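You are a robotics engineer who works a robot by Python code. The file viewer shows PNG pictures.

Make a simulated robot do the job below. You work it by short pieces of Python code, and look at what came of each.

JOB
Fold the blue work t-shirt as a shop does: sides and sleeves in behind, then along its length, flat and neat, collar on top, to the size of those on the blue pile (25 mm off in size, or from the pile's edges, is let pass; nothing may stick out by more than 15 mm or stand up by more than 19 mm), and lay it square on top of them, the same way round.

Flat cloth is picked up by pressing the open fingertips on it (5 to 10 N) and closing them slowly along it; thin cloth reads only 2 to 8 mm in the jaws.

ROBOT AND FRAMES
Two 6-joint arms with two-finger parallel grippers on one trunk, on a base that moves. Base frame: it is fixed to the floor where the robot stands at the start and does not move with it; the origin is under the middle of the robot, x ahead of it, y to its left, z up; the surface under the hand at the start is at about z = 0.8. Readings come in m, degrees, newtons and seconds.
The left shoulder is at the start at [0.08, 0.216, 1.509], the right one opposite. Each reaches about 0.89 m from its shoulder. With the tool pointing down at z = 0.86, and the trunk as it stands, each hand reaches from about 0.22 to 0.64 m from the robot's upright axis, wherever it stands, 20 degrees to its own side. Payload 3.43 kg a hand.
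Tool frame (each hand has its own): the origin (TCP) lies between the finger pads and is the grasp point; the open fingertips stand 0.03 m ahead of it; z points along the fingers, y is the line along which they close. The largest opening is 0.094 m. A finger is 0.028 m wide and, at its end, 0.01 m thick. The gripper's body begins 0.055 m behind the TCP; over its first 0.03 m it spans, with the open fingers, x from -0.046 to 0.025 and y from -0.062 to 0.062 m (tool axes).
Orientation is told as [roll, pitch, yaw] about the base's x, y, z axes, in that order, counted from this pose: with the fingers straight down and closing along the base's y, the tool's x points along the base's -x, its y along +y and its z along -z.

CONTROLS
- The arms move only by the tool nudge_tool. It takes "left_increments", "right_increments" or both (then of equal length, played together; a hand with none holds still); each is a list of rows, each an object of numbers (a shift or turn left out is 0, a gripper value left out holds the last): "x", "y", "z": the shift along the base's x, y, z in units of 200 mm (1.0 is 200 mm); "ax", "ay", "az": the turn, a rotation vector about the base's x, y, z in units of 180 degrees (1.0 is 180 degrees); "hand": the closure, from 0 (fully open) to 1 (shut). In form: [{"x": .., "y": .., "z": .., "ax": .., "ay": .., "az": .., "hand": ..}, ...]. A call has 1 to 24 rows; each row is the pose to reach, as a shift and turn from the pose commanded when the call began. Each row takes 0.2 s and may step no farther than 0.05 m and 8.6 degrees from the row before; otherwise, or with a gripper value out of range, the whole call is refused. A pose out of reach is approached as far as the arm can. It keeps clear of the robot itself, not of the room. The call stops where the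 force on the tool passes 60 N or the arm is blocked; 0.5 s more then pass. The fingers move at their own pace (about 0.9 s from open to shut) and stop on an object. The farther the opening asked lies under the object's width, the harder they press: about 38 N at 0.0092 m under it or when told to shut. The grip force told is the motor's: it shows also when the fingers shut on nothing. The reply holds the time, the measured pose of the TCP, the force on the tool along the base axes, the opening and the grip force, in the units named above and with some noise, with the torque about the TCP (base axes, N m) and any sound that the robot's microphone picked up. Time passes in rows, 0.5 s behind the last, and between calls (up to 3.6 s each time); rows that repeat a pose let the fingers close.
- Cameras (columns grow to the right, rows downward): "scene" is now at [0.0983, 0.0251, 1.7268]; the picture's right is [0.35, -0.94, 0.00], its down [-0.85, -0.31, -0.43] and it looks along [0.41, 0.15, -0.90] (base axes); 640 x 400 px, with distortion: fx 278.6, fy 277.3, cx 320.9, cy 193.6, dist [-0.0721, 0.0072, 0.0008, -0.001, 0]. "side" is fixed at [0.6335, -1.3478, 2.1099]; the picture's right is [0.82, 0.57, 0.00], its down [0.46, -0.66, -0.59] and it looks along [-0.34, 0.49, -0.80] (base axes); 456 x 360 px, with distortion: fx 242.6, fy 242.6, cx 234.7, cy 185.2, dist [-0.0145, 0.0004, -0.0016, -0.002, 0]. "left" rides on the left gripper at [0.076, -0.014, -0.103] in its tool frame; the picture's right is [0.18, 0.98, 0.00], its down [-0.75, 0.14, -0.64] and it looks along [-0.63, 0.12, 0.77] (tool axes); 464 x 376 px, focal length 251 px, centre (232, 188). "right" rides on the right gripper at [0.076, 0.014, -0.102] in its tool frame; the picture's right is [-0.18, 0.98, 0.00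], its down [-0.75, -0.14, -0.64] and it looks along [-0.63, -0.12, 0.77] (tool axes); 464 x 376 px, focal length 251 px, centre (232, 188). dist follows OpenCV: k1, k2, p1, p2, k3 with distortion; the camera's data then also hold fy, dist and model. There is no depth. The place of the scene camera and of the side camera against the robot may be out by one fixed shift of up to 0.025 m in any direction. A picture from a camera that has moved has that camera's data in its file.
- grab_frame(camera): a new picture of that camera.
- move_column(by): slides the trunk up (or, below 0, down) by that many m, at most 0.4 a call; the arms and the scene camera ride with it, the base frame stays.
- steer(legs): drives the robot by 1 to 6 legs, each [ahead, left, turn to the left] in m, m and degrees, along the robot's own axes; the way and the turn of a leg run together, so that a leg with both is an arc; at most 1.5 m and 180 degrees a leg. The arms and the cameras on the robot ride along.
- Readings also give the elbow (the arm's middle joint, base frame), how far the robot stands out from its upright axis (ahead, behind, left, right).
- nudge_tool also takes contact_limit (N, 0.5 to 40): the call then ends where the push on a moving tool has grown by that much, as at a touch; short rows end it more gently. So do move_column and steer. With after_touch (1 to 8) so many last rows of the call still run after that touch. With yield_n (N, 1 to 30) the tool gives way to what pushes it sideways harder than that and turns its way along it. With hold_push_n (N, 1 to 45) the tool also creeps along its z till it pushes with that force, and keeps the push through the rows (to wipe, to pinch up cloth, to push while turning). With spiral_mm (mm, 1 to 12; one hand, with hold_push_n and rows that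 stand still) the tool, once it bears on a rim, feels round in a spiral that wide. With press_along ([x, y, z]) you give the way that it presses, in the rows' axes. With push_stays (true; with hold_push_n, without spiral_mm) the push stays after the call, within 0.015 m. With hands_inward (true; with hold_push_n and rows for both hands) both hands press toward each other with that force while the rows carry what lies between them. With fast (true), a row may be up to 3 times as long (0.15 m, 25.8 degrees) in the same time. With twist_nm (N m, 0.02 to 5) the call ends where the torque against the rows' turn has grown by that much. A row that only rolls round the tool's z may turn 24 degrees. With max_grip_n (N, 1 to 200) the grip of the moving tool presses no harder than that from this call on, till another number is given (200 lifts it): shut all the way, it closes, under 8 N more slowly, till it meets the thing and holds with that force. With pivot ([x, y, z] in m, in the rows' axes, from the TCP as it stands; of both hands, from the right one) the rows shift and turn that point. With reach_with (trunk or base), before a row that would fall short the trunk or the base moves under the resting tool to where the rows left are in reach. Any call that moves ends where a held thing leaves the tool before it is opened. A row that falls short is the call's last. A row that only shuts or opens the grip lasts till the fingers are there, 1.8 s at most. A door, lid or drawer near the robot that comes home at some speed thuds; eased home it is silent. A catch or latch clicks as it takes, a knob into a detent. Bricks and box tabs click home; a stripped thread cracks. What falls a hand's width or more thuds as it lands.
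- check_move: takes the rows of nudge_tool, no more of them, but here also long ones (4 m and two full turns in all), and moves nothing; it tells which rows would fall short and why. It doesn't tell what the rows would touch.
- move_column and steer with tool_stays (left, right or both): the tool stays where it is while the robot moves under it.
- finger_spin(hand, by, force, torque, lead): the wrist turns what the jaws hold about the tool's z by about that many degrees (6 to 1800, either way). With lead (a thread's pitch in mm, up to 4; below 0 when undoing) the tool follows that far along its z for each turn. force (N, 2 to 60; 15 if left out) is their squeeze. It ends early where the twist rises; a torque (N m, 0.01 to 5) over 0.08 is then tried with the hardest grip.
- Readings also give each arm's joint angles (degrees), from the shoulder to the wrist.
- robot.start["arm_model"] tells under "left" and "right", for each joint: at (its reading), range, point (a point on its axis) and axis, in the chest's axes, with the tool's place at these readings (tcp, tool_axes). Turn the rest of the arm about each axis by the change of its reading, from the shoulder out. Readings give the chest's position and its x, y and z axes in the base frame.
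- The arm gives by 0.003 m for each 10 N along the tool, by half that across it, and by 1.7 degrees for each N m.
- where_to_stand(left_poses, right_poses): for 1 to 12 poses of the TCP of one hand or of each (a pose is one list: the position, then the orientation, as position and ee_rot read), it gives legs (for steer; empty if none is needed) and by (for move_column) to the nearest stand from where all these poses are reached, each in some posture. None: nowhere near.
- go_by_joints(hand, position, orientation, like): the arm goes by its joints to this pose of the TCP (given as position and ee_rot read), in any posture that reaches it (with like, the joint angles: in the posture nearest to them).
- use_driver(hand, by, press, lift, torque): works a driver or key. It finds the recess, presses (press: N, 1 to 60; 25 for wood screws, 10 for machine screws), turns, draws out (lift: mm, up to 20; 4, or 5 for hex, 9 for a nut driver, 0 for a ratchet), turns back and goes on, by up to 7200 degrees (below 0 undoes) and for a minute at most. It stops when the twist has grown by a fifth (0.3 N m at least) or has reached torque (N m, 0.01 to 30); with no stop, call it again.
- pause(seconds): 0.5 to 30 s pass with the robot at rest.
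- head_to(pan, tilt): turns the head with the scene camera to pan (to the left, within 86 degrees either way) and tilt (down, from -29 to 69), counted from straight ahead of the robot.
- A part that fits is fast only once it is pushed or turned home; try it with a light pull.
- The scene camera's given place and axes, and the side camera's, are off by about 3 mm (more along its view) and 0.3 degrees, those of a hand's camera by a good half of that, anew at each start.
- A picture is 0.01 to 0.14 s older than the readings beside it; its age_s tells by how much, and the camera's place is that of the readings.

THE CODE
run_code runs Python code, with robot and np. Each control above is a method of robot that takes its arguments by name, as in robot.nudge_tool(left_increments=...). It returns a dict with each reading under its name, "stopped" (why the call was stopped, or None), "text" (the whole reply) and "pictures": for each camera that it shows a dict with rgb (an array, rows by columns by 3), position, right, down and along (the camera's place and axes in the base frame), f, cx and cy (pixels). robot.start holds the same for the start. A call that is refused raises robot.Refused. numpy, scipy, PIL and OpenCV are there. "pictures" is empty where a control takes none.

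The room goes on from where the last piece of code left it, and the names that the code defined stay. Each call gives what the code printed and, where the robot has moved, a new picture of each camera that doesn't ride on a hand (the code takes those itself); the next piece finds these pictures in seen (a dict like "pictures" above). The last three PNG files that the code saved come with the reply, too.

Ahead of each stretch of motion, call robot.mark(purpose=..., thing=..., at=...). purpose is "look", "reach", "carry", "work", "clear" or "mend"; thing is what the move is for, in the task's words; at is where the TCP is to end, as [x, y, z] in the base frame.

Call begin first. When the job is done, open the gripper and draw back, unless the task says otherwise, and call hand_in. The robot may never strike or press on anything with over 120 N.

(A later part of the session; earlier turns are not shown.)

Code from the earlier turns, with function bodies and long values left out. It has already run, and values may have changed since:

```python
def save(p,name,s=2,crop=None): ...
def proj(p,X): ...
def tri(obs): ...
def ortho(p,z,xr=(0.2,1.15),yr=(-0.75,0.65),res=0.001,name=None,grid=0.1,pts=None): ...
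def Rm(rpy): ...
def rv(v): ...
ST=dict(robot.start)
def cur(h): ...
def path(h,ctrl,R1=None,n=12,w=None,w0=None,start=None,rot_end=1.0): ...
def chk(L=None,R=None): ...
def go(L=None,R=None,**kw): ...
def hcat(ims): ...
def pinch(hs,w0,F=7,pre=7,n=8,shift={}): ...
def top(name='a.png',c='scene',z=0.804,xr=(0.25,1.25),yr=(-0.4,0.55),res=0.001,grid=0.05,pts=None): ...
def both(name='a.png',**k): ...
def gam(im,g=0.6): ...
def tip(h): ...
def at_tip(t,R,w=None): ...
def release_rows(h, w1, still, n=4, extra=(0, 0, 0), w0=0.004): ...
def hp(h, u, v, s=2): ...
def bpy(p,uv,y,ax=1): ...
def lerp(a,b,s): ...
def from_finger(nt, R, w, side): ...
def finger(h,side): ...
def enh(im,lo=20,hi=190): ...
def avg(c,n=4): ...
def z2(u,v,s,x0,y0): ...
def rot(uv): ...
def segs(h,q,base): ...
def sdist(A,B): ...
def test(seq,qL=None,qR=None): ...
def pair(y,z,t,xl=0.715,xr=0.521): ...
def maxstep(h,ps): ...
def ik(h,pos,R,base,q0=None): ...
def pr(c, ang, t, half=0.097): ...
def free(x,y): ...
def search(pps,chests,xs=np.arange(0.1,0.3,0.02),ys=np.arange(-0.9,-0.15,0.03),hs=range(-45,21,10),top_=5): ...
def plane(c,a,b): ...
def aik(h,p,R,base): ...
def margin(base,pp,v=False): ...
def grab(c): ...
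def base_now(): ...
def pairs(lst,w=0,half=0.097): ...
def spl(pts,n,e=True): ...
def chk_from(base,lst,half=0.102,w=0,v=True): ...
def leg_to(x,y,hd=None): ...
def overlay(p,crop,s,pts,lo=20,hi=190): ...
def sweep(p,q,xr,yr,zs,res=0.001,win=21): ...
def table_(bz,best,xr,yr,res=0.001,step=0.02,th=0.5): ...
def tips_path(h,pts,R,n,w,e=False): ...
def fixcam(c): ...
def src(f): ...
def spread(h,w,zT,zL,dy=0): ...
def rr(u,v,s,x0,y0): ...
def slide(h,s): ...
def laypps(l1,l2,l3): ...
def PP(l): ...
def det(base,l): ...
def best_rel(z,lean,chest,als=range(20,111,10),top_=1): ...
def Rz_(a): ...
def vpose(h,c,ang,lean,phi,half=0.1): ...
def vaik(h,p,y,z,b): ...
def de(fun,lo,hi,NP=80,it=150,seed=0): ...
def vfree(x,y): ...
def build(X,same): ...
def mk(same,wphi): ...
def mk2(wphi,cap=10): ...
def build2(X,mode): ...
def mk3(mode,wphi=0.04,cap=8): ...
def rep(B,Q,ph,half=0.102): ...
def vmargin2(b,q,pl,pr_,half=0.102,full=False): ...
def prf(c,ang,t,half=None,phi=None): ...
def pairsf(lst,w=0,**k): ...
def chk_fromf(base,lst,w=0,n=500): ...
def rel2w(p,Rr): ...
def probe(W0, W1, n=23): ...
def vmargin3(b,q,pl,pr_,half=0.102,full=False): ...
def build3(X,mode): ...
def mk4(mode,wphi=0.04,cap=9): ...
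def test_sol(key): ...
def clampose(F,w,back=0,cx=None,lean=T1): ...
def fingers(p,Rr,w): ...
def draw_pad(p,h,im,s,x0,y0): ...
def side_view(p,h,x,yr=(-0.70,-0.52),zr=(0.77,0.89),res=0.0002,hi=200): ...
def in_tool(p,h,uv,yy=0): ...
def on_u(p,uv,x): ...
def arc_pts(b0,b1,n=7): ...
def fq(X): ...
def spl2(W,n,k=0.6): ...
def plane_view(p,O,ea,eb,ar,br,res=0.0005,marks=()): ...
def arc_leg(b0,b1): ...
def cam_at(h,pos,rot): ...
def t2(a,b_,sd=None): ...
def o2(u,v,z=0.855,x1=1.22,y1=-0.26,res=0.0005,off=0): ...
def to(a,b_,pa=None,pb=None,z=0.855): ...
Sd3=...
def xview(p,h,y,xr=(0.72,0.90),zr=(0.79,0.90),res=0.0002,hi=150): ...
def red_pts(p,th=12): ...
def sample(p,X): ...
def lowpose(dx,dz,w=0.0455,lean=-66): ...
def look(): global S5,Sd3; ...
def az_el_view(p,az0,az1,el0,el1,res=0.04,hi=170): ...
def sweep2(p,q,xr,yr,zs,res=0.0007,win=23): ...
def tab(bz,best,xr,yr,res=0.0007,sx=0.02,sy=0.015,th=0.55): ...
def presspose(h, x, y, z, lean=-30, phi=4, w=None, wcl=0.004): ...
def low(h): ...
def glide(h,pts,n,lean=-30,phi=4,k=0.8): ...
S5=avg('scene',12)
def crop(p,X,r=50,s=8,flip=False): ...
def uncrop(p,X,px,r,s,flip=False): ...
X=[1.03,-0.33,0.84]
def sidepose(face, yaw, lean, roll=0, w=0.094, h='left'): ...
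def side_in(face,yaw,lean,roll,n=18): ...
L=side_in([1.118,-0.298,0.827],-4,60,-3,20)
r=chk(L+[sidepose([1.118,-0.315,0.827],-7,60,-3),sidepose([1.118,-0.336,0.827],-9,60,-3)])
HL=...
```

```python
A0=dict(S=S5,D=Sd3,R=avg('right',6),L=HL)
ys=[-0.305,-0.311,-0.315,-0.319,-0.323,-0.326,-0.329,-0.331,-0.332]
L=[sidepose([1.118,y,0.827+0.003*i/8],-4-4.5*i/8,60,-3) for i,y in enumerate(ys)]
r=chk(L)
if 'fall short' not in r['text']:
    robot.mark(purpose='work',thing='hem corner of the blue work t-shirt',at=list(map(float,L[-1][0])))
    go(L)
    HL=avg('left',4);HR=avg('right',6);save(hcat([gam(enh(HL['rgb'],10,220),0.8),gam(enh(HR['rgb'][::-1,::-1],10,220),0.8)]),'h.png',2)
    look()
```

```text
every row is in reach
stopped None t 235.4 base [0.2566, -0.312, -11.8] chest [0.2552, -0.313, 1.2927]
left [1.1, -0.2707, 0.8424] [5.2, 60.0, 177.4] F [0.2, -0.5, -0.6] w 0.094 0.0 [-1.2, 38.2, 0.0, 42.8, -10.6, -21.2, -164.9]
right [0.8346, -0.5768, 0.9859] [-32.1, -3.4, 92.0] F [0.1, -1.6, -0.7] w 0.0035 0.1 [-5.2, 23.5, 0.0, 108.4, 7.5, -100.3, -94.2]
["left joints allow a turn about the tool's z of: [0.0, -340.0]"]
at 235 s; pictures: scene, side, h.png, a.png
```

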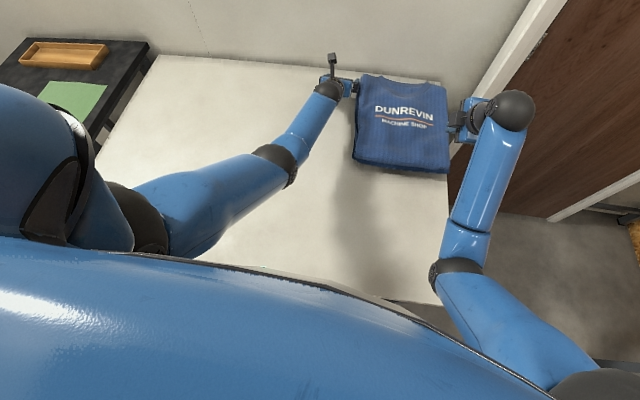

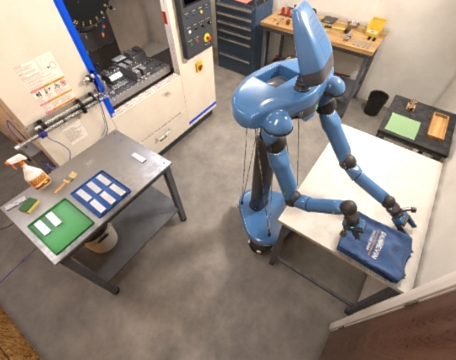

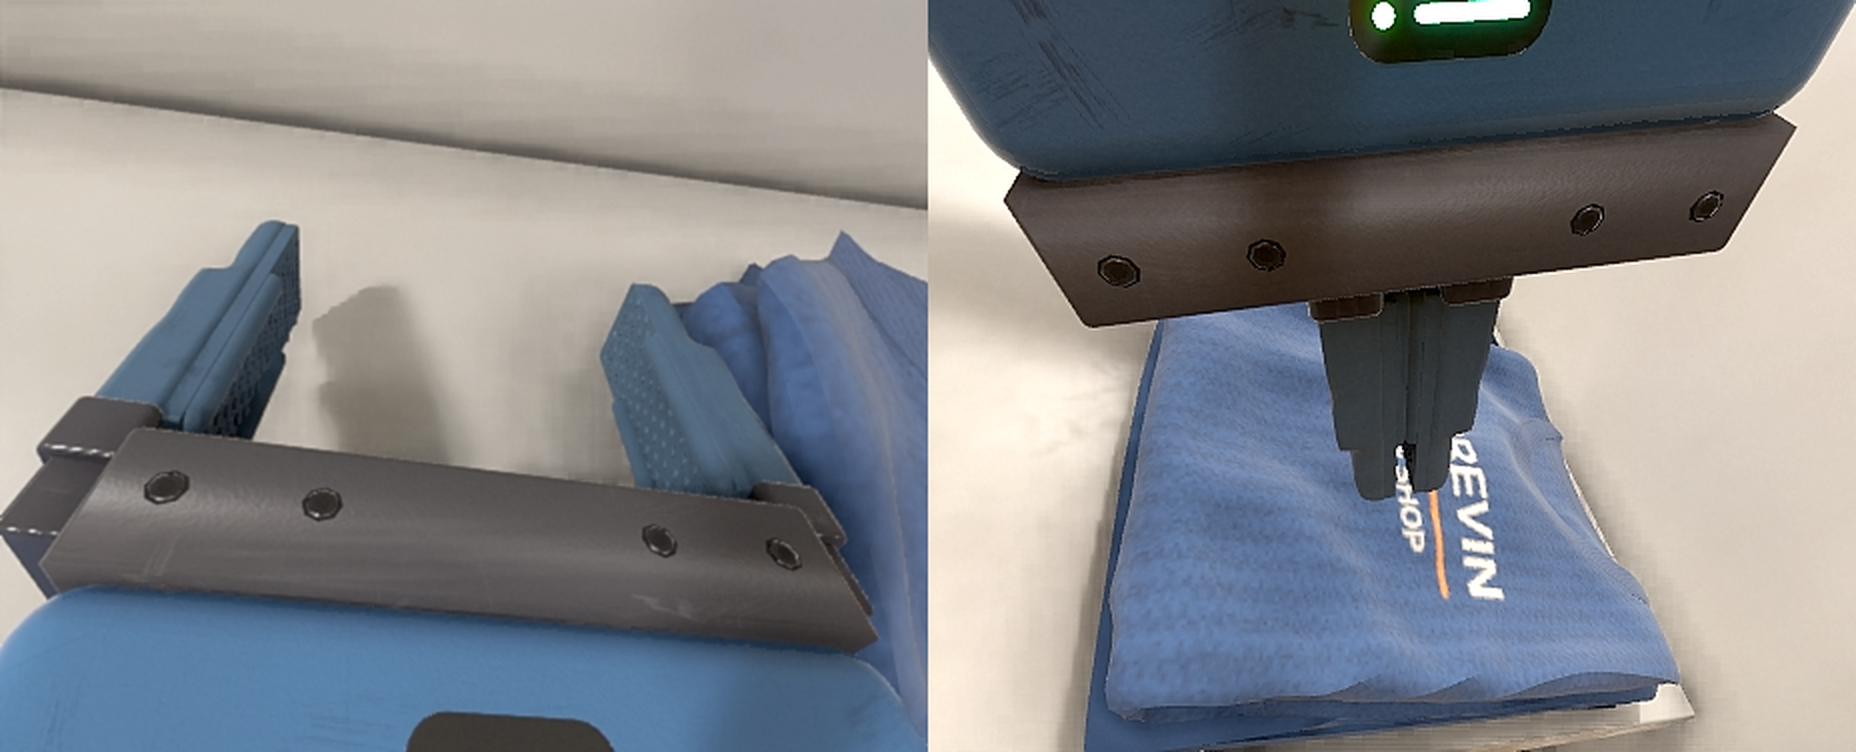

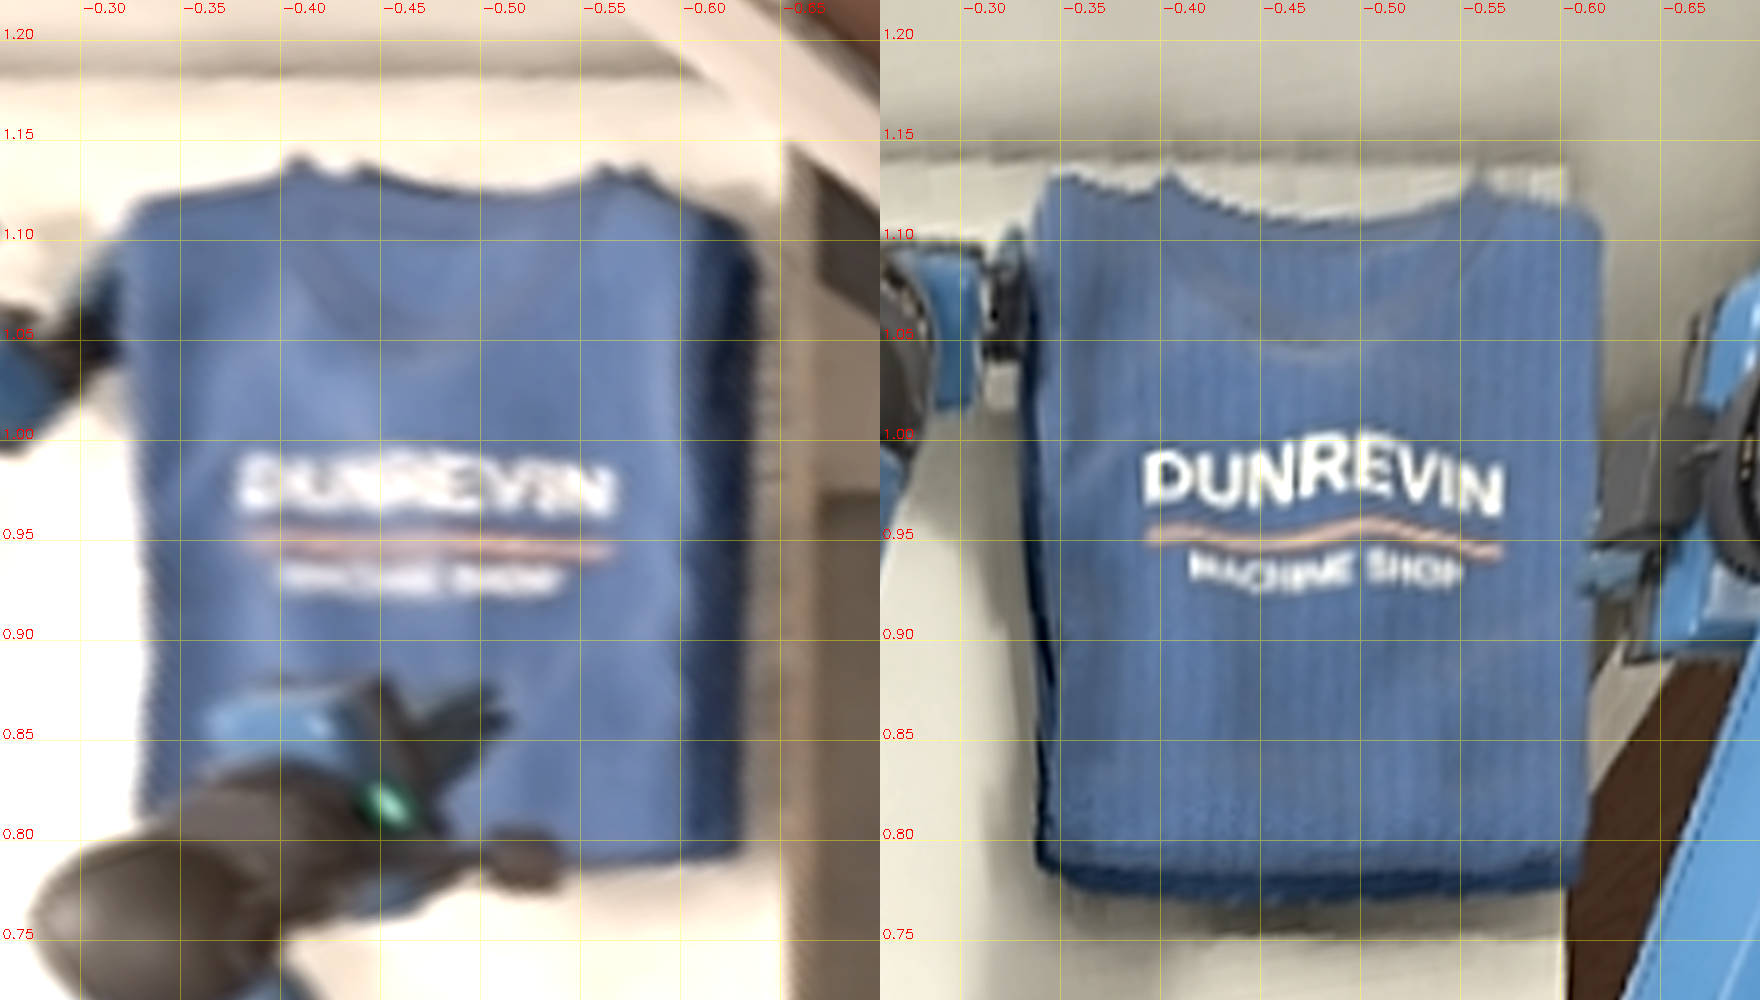

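```python
A1=dict(S=S5,D=Sd3,R=HR,L=HL)
ys=[-0.330,-0.326,-0.319,-0.309,-0.298,-0.290]
L=[sidepose([1.118-0.004*i/5,y,0.830+0.004*i/5],-8.5+5*i/5,60,-3) for i,y in enumerate(ys)]
r=chk(L)
if 'fall short' not in r['text']:
    robot.mark(purpose='clear',thing='hem corner of the blue work t-shirt',at=list(map(float,L[-1][0])))
    go(L)
    HL=avg('left',4);HR=avg('right',6);save(hcat([gam(enh(HL['rgb'],10,220),0.8),gam(enh(HR['rgb'][::-1,::-1],10,220),0.8)]),'h.png',2)
    look()
```

```text
every row is in reach
stopped None t 236.9 base [0.2566, -0.312, -11.8] chest [0.255, -0.3128, 1.2927]
left [1.0897, -0.2321, 0.8464] [5.3, 59.9, -177.5] F [0.4, -0.1, -0.6] w 0.094 0.0 [0.9, 33.6, 0.0, 51.8, -14.2, -26.3, -160.5]
right [0.8345, -0.5767, 0.986] [-32.1, -3.4, 92.0] F [0.2, -1.5, -0.5] w 0.0035 0.1 [-5.2, 23.5, 0.0, 108.4, 7.5, -100.3, -94.2]
["left joints allow a turn about the tool's z of: [10.0, -330.0]"]
at 237 s; pictures: scene, side, h.png, a.png
```

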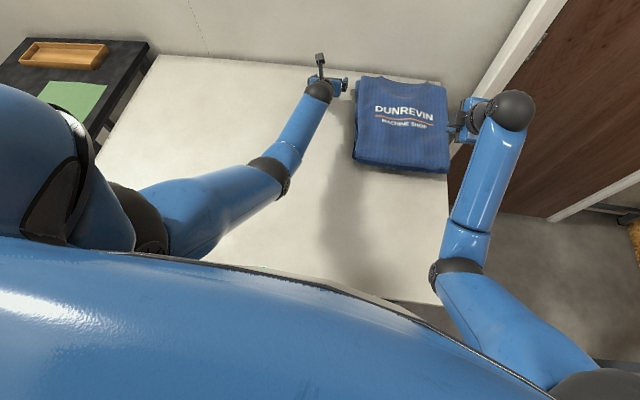

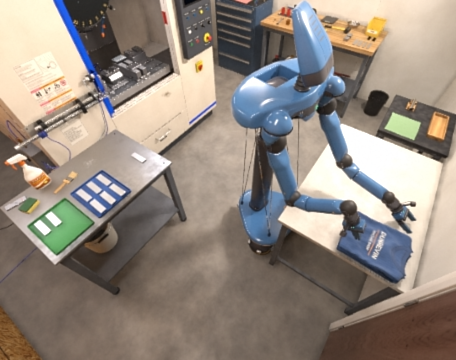

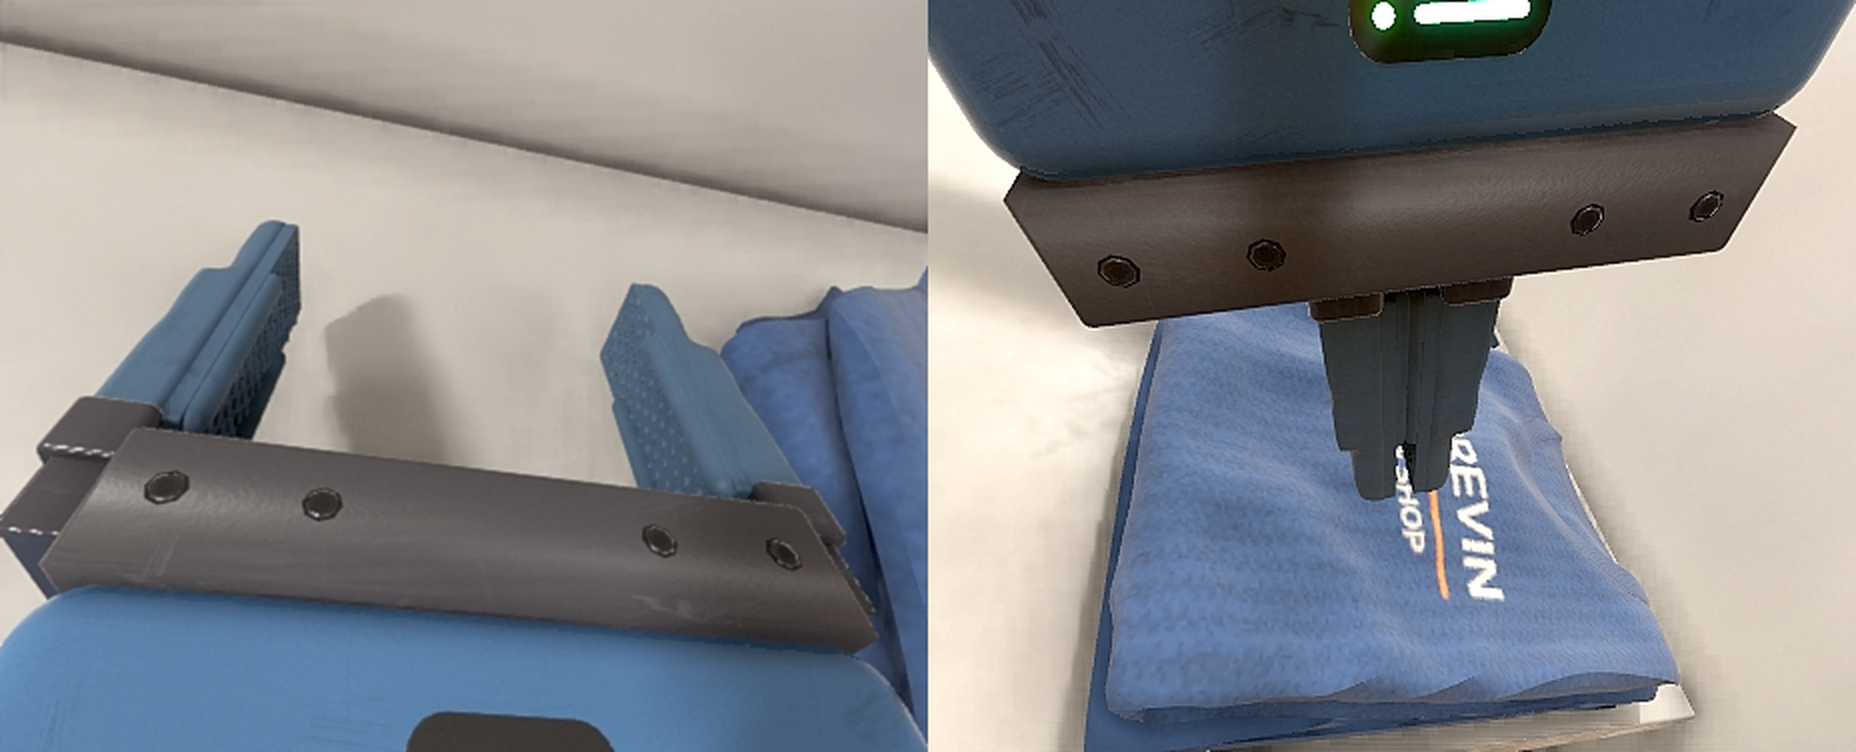

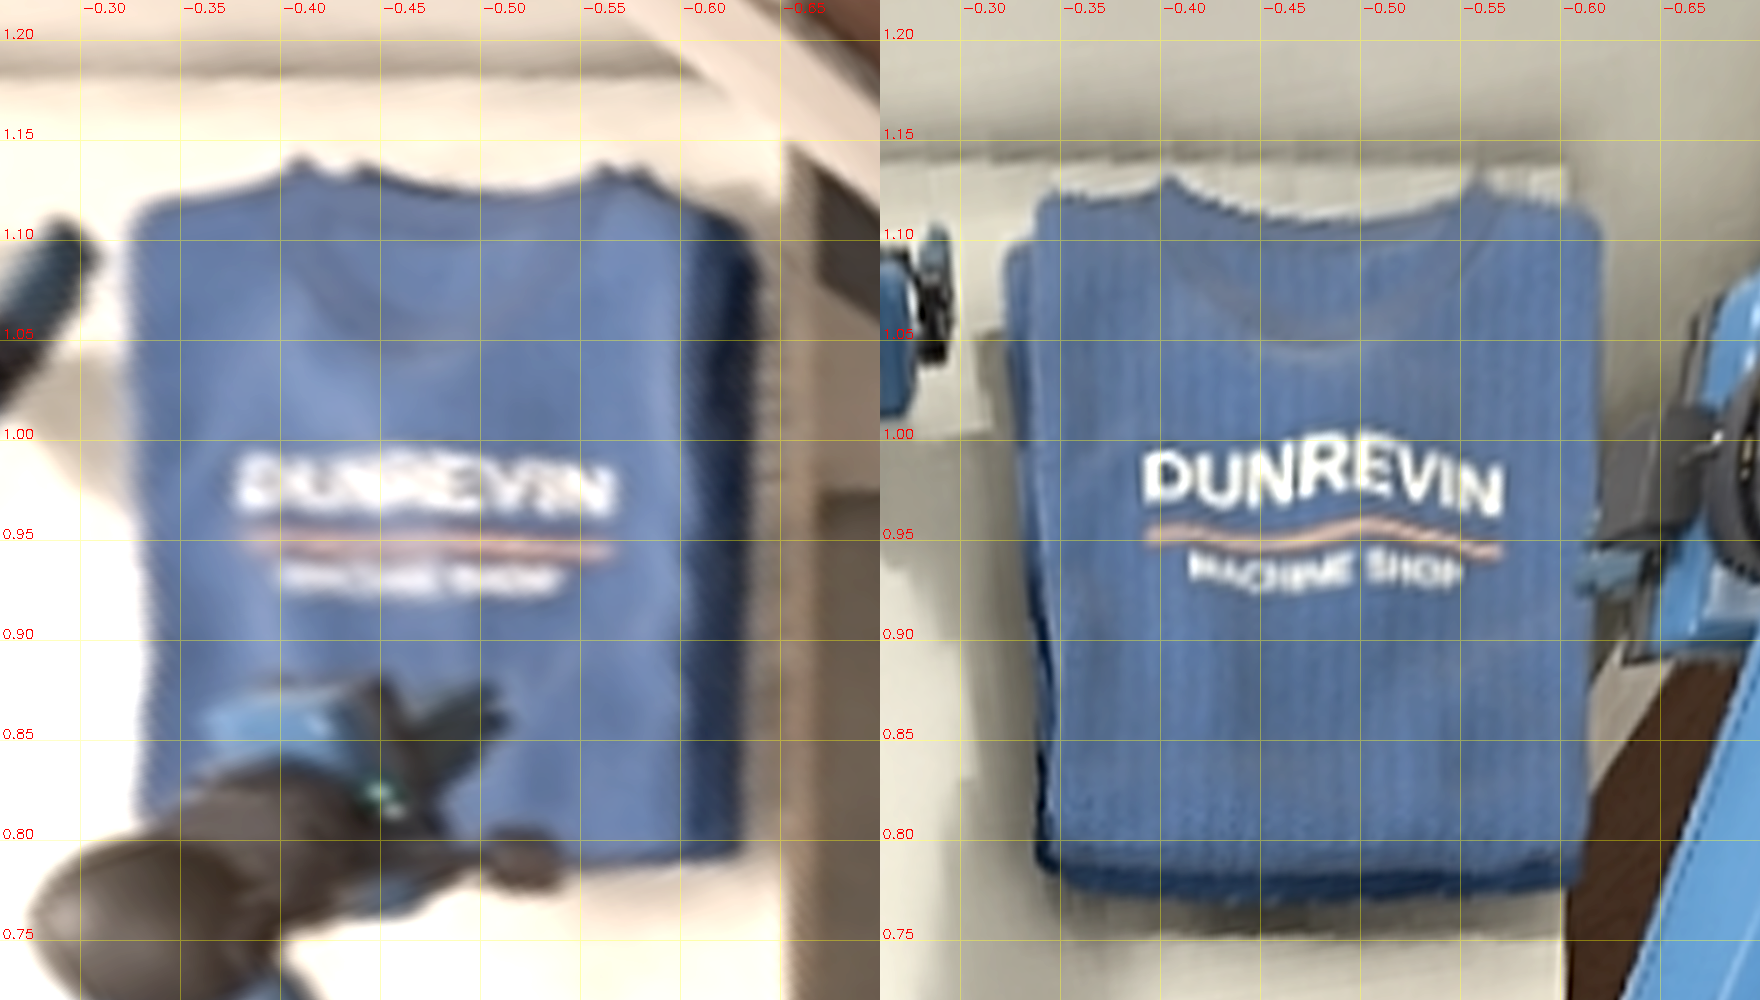

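```python
A2=dict(S=S5,D=Sd3,R=HR,L=HL)
def padpose(pt,yaw,lean,roll,w=0.094):
    # pt: lowest corner of the inner finger's tip, on its pad side
    Rr=rv([0,0,yaw])@rv([0,-lean,0])@Rm([0,0,180]);Rr=rv(Rr[:,2]*roll)@Rr
    n=Rr[:,1]*np.sign(Rr[1,1])
    return at_tip(np.array(pt)+n*w/2+0.012*Rr[:,0],Rr,w)
for lean in(50,46):
  for roll in(-5,):
    p,Rr,w=padpose([1.085,-0.365,0.885],-3,lean,roll)
    L=path('left',[cur('left')[0]+np.array([-0.01,0,0.07]),p+np.array([0,0.03,0.01]),p],Rr,8)
    print(lean,roll,maxstep('left',L));r=chk(L+[padpose([1.085,-0.365,0.848],-3,lean,roll),padpose([1.085,-0.345,0.848],-3,lean,roll)])
```

```text
50 -5 (np.float64(0.0196), np.float64(1.38))
every row is in reach
46 -5 (np.float64(0.0197), np.float64(1.9))
every row is in reach
at 237 s; pictures: scene, side
```

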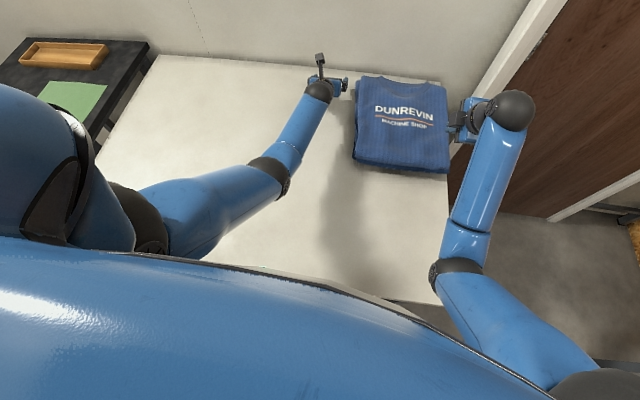

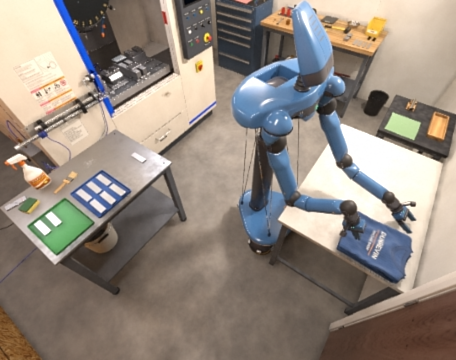

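```python
p,Rr,w=padpose([1.085,-0.368,0.883],-3,47,-5)
L=path('left',[cur('left')[0]+np.array([-0.005,0,0.075]),p+np.array([0,0.04,0.012]),p],Rr,8)
print(min(q[0][2] for q in L),[np.round(q[0],3).tolist() for q in L])
robot.mark(purpose='reach',thing='left shoulder of the blue work t-shirt',at=list(map(float,p)))
go(L)
HL=avg('left',6);S5=avg('scene',8);S5['position']=S5['position']+np.array([0.002,-0.003,0])
save(gam(enh(HL['rgb'],10,220),0.8),'h.png',3)
save(hcat([gam(enh(ortho(q,0.855,(1.02,1.16),(-0.45,-0.29),0.0002,grid=0.02),10,220),0.8) for q in(A2['L'],HL)]),'a.png',1)
```

```text
0.8637429380216596 [[1.088, -0.233, 0.864], [1.086, -0.237, 0.883], [1.082, -0.247, 0.9], [1.078, -0.261, 0.91], [1.075, -0.278, 0.915], [1.072, -0.295, 0.915], [1.071, -0.309, 0.912], [1.071, -0.319, 0.909]]
stopped None t 239.0 base [0.2566, -0.312, -11.8] chest [0.2552, -0.3131, 1.2927]
left [1.0707, -0.3196, 0.9096] [5.2, 46.7, -175.9] F [-0.5, 0.2, -0.6] w 0.094 0.1 [-7.8, 39.2, 0.0, 60.0, -14.8, -54.5, -154.9]
right [0.8346, -0.5769, 0.9859] [-32.1, -3.4, 92.0] F [0.0, -1.6, -0.6] w 0.0035 0.0 [-5.2, 23.5, 0.0, 108.4, 7.5, -100.3, -94.2]
["left joints allow a turn about the tool's z of: [10.0, -320.0]"]
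at 239 s; pictures: scene, side, h.png, a.png
```

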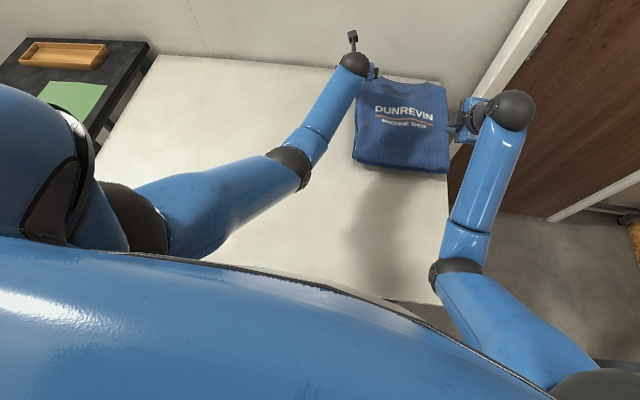

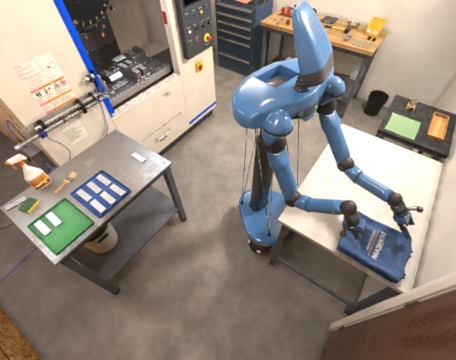

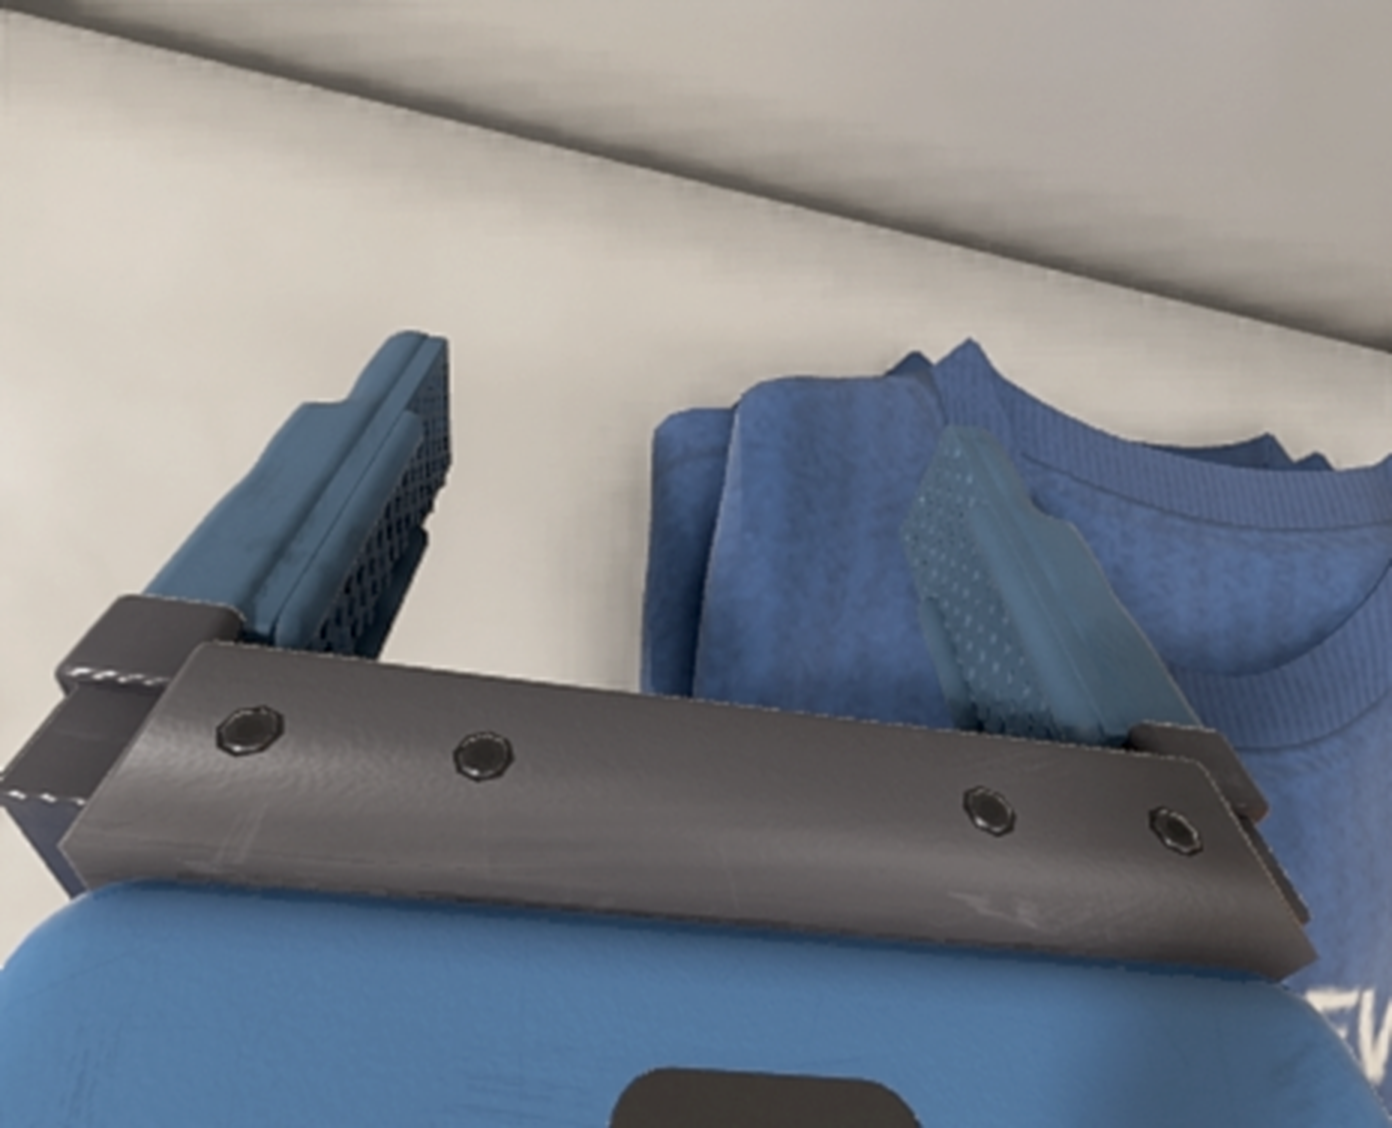

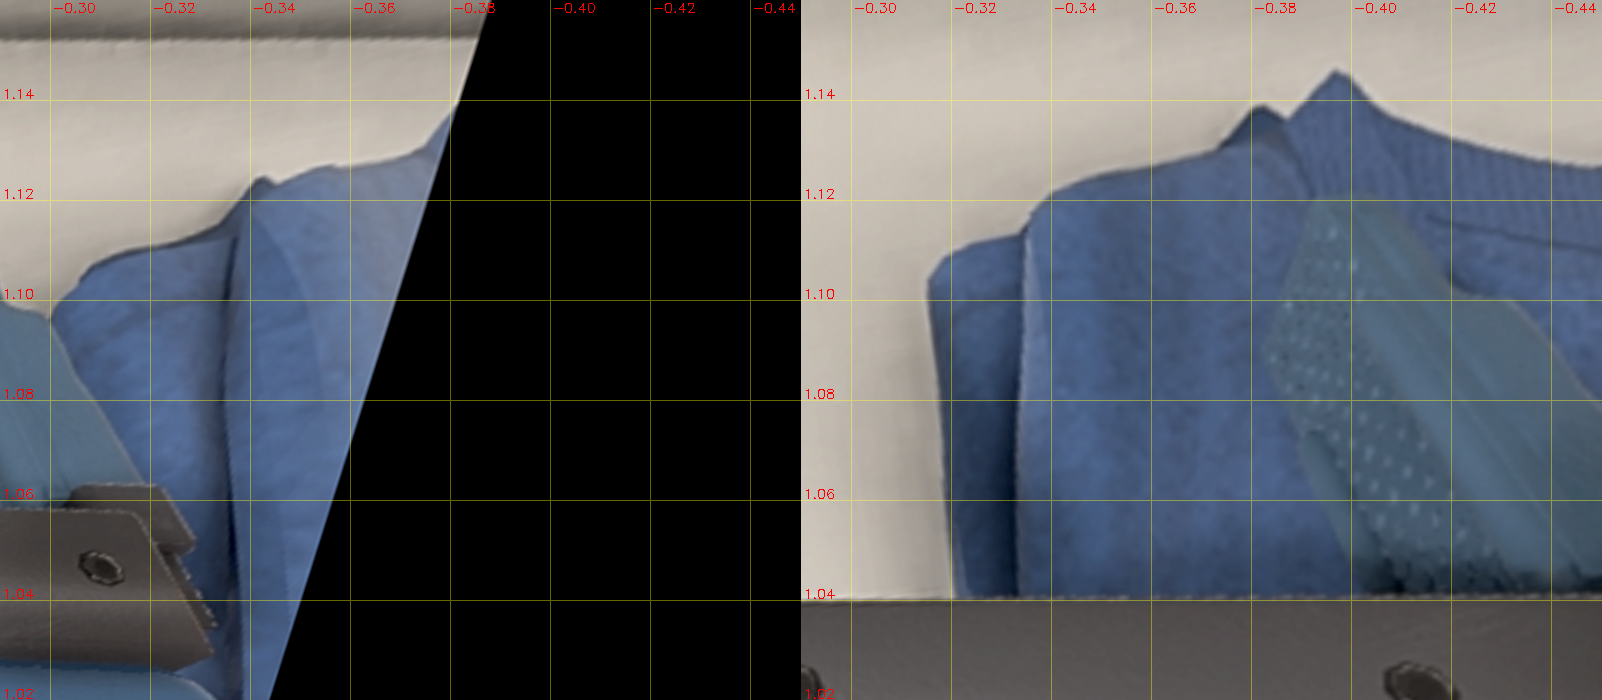

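```python
A3=dict(L=HL,S=S5)
print(HL['position'],A2['L']['position'])
XR=(1.04,1.14);YR=(-0.39,-0.31);res=0.0003
Z,C=sweep2(A2['L'],HL,XR,YR,np.arange(0.83,0.885,0.001),res,31)
for x in np.arange(1.12,1.05,-0.01):
    print('%.2f'%x,' '.join('%3d(%2d)'%((Z[int((XR[1]-x)/res),int((YR[1]-y)/res)]-0.8)*1000,C[int((XR[1]-x)/res),int((YR[1]-y)/res)]*100) for y in np.arange(-0.32,-0.381,-0.007)))
# neck point and far edge by hand
print(tri([(HL,np.array([970,340])/3),(A2['S'],proj(A2['S'],np.array([1.131,-0.4045,0.855])))]))
print(tri([(HL,np.array([770,380])/3),(A2['S'],proj(A2['S'],np.array([1.124,-0.346,0.855])))]))
```

```text
[ 1.0489 -0.2976  1.0343] [ 1.0407 -0.2104  0.9631]
1.12  35(62)  49(76)  53(77)  61(86)  57(90)  56(86)  56(79)  49(27)  40(22)
1.11  38(44)  84(67)  63(27)  64(45)  36(45)  38(27)  45(33)  35(26)  35(16)
1.10  37(31)  46(52)  56(65)  66(67)  65(25)  55(29)  49(28)  35(25)  38(22)
1.09  71(44)  52(46)  55(61)  67(51)  43(24)  49(38)  48(26)  41(23)  41(19)
1.08  69(52)  53(70)  56(60)  47(25)  46(20)  41(34)  48(30)  35(21)  35( 0)
1.07  69(41)  57(74)  57(77)  61(20)  51(39)  29(50)  43(17)  38( 7)  32(15)
1.06  72(46)  58(79)  58(67)  49(30)  32(17)  42(21)  44(17)  32(17)  34(14)
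1.05  69(36)  59(49)  58(80)  54(17)  39(22)  43(16)  41(22)  29(32)  30(22)
(array([ 1.15527095, -0.40769806,  0.83524905]), [array([-0.7,  0.4]), array([ 0.2, -0.1])])
(array([ 1.12295271, -0.3446081 ,  0.85510474]), [array([ 2. , -0.3]), array([-0.4,  0.1])])
at 239 s; pictures: none, as the robot has not moved
```

```python
P0=(-3,47,-5)
L=[padpose([1.087,y,z],*P0) for y,z in[(-0.369,0.874),(-0.370,0.863),(-0.370,0.856),(-0.369,0.852),(-0.367,0.8505),(-0.364,0.8505),(-0.361,0.8505),(-0.358,0.8505)]]
robot.mark(purpose='work',thing='top half of the blue work t-shirt',at=list(map(float,L[-1][0])))
go(L)
def cmpL(ref,name='a.png',z=0.857):
    global HL
    HL=avg('left',6)
    save(hcat([gam(enh(ortho(q,z,(1.02,1.16),(-0.47,-0.29),0.0002,grid=0.02),10,220),0.8) for q in(ref,HL)]),name,1)
cmpL(A3['L'],'h.png');look()
```

```text
stopped None t 240.8 base [0.2566, -0.312, -11.8] chest [0.2549, -0.3131, 1.2927]
left [1.0735, -0.3095, 0.8761] [5.4, 46.7, -175.8] F [0.1, -1.2, 0.6] w 0.094 0.1 [-6.7, 39.1, 0.0, 54.2, -14.9, -48.4, -154.3]
right [0.8344, -0.5769, 0.986] [-32.1, -3.4, 92.0] F [0.1, -1.7, -0.5] w 0.0035 0.1 [-5.2, 23.5, 0.0, 108.4, 7.5, -100.3, -94.2]
["left joints allow a turn about the tool's z of: [10.0, -320.0]"]
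at 241 s; pictures: scene, side, h.png, a.png
```

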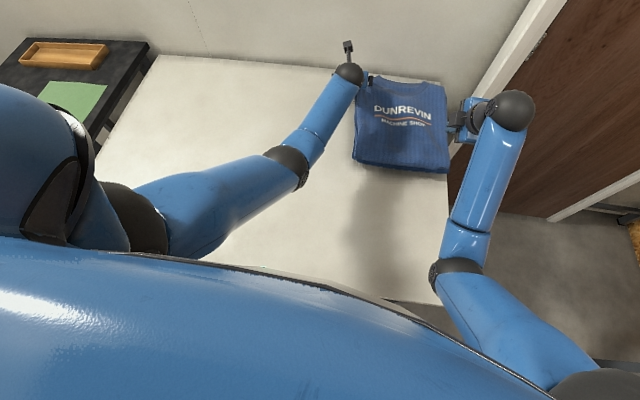

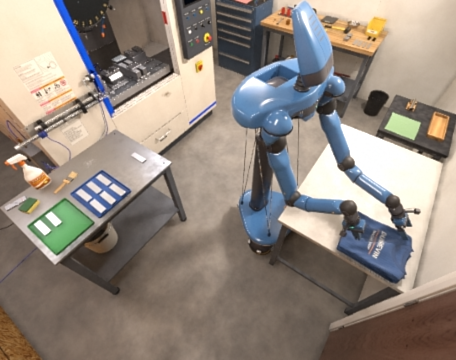

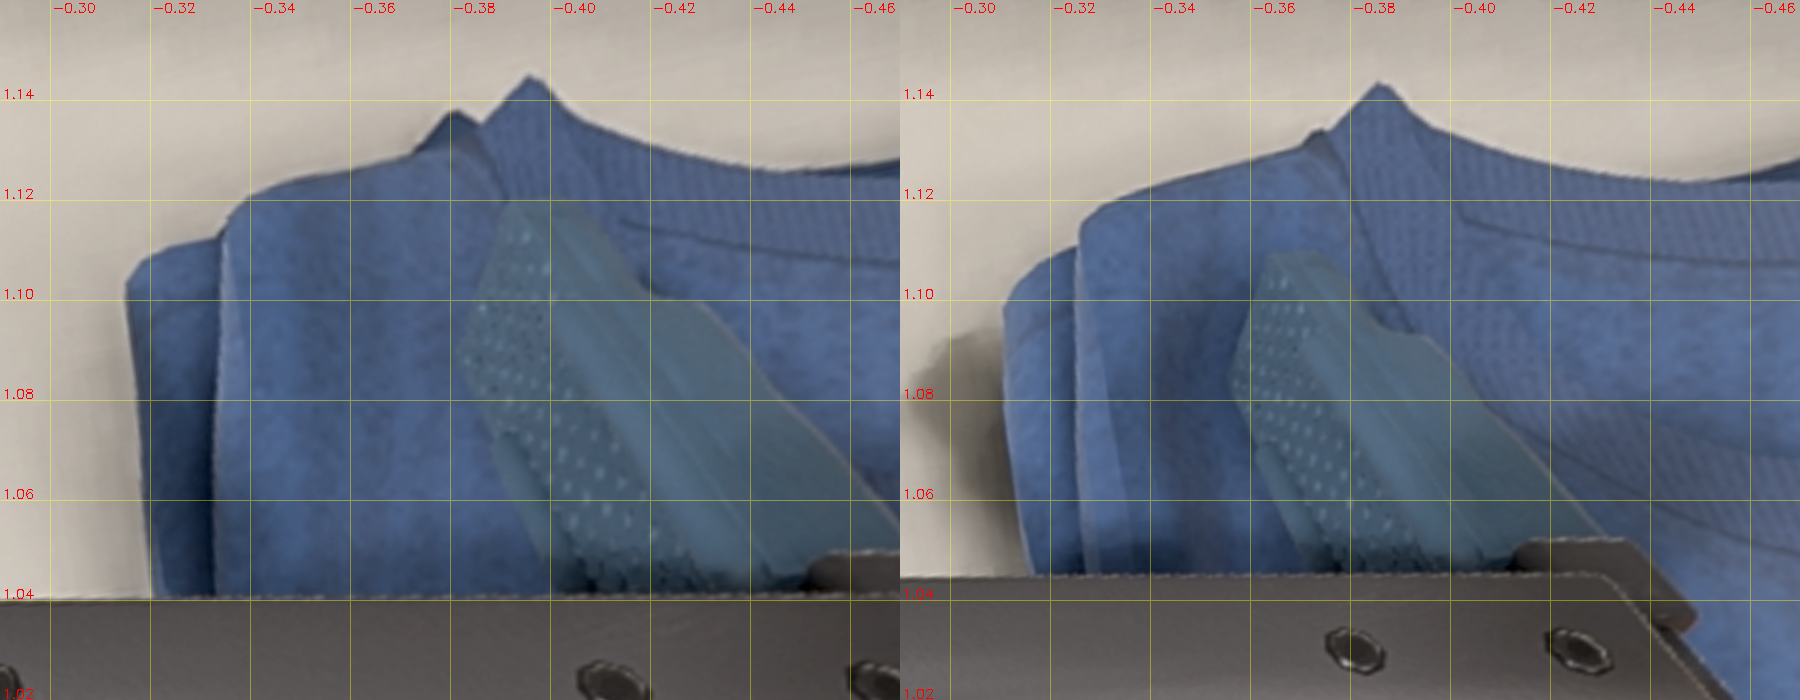

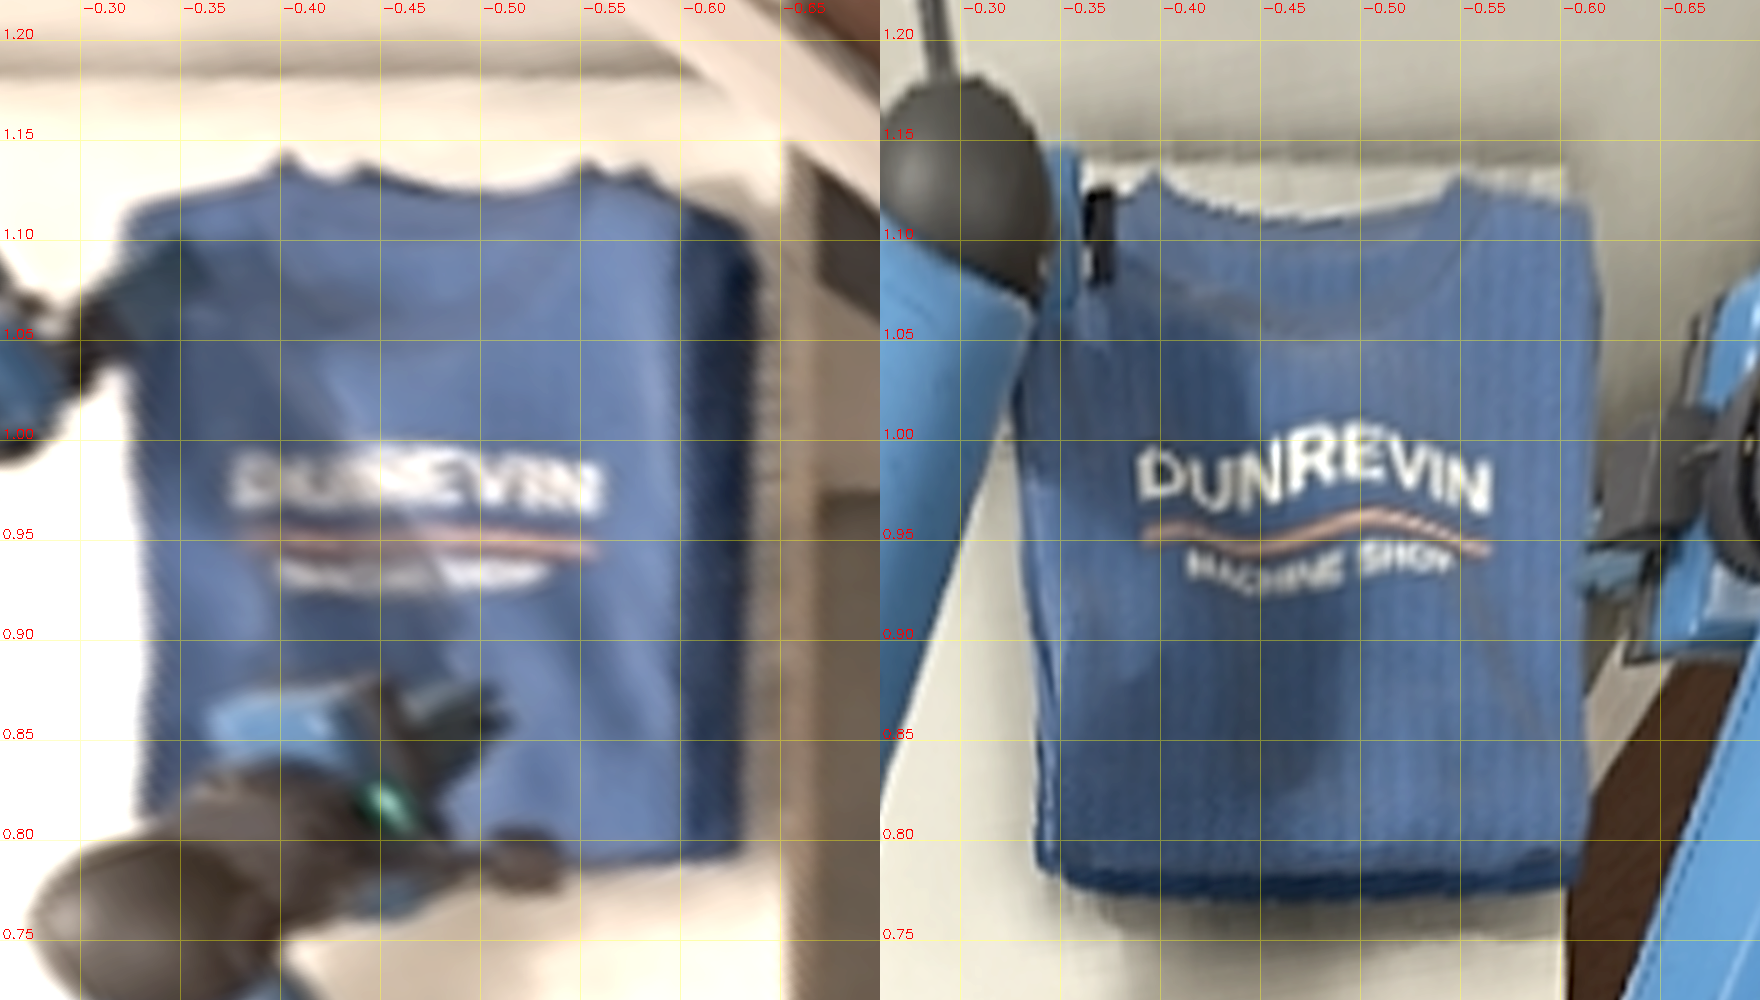

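```python
HR=avg('right',8);A4=dict(L=HL,S=S5,R=HR,D=Sd3)
def hmap(p,q,XR=(0.78,1.16),YR=(-0.63,-0.33),res=0.001,win=25):
    Z,C=sweep2(p,q,XR,YR,np.arange(0.835,0.895,0.001),res,win)
    ys=np.arange(-0.35,-0.615,-0.02)
    print('     '+' '.join('%3d'%(-y*1000) for y in ys))
    for x in np.arange(1.12,0.79,-0.02):
        print('%.2f'%x,' '.join(('%3d'%((Z[int((XR[1]-x)/res),int((YR[1]-y)/res)]-0.8)*1000+.5) if C[int((XR[1]-x)/res),int((YR[1]-y)/res)]>0.35 else '  .') for y in ys))
    return Z,C
_=hmap(A2['S'],A2['R']);_=hmap(S5,HR)
save(hcat([gam(enh(q['rgb'][::-1,::-1],10,220),0.8) for q in(A2['R'],HR)]),'h.png',2)
```

```text
     350 370 390 410 430 450 470 490 510 530 550 570 590 610
1.12  68  68  51   .   .  58  55  54  54  52  61   .   .   .
1.10  68  41  60  79  49  58  57  56  55  55   .   .  68  63
1.08  67  76  50   .  90  69  66   .   .  63   .  66  67  52
1.06   .   .   .  67   .  86  71  62   .   .  48  46  47  53
1.04   .   .   .   .  59  75  93  73  92  65  63  77  46  53
1.02   .   .   .   .   .   .  82  76  54  44  43  75  45  54
1.00   .   .   .  63   .   .  74  75  75  65  63  73  61  58
0.98   .   .   .   .   .   .   .  92  35  35  88  87  60  59
0.96   .   .   .   .   .   .   .   .  46  37  40  59  61  59
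0.94  43   .   .   .   .   .   .  77   .  36  88  78  43   .
0.92   .   .   .   .   .   .   .   .  35  49   .  46  47   .
0.90   .   .   .   .  93   .   .  35   .  36  36  35  49  62
0.88   .  90  35   .   .   .  56  47  61  39  38  35  48   .
0.86   .   .  44  43  64   .  45  46  39  54  53  80  50  46
0.84   .   .   .   .  64  88  88  49  40  67  81  80  67  53
0.82   .   .   .  47  58  43  42  43  43  68  80  82  50   .
0.80   .   .   .  37  38  39  39  39  40  40  39  35  43   .
     350 370 390 410 430 450 470 490 510 530 550 570 590 610
1.12   .   .  51  73   .  55  54  53  50  62  63  64  35   .
1.10   .  90  42  47  49  56  57  54  54  55  64  65  69  64
1.08   .   .   .   .  50  67  62  62   .   .  66  66  71  54
1.06   .  39   .   .  51  60  71  63   .   .  64  79   .  54
1.04   .   .   .   .   .  72  80  72  36  64  45  45   .  49
1.02   .   .   .   .   .  73  89  73  58  51  46  75   .   .
1.00   .   .  63  60   .   .  78  79  78  69  75  74  62   .
0.98   .   .   .   .   .   .   .  91  38  52   .  60  62  36
0.96  86   .   .   .   .   .   .   .  51  52  48  61  62   .
0.94  44   .   .   .   .   .   .   .   .  44   .  93  44   .
0.92   .   .   .   .   .   .   .   .  45  44  84  60  76  47
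0.90   .   .   .   .   .   .   .   .  39  57  87  76  49  63
0.88   .   .  35   .   .  35  56   .  40  40  40  37  66   .
0.86   .  35  35  70  66  47  56  68  40  55  55  36  63  43
0.84   .  72   .   .  66  89  59  49  40  67  81  54  52  52
0.82   .   .   .  47  58  43  83  42  43  68  55  70  51   .
0.80   .   .   .   .  37  38  38  39  39  40  38  35  53   .
at 241 s; pictures: h.png
```

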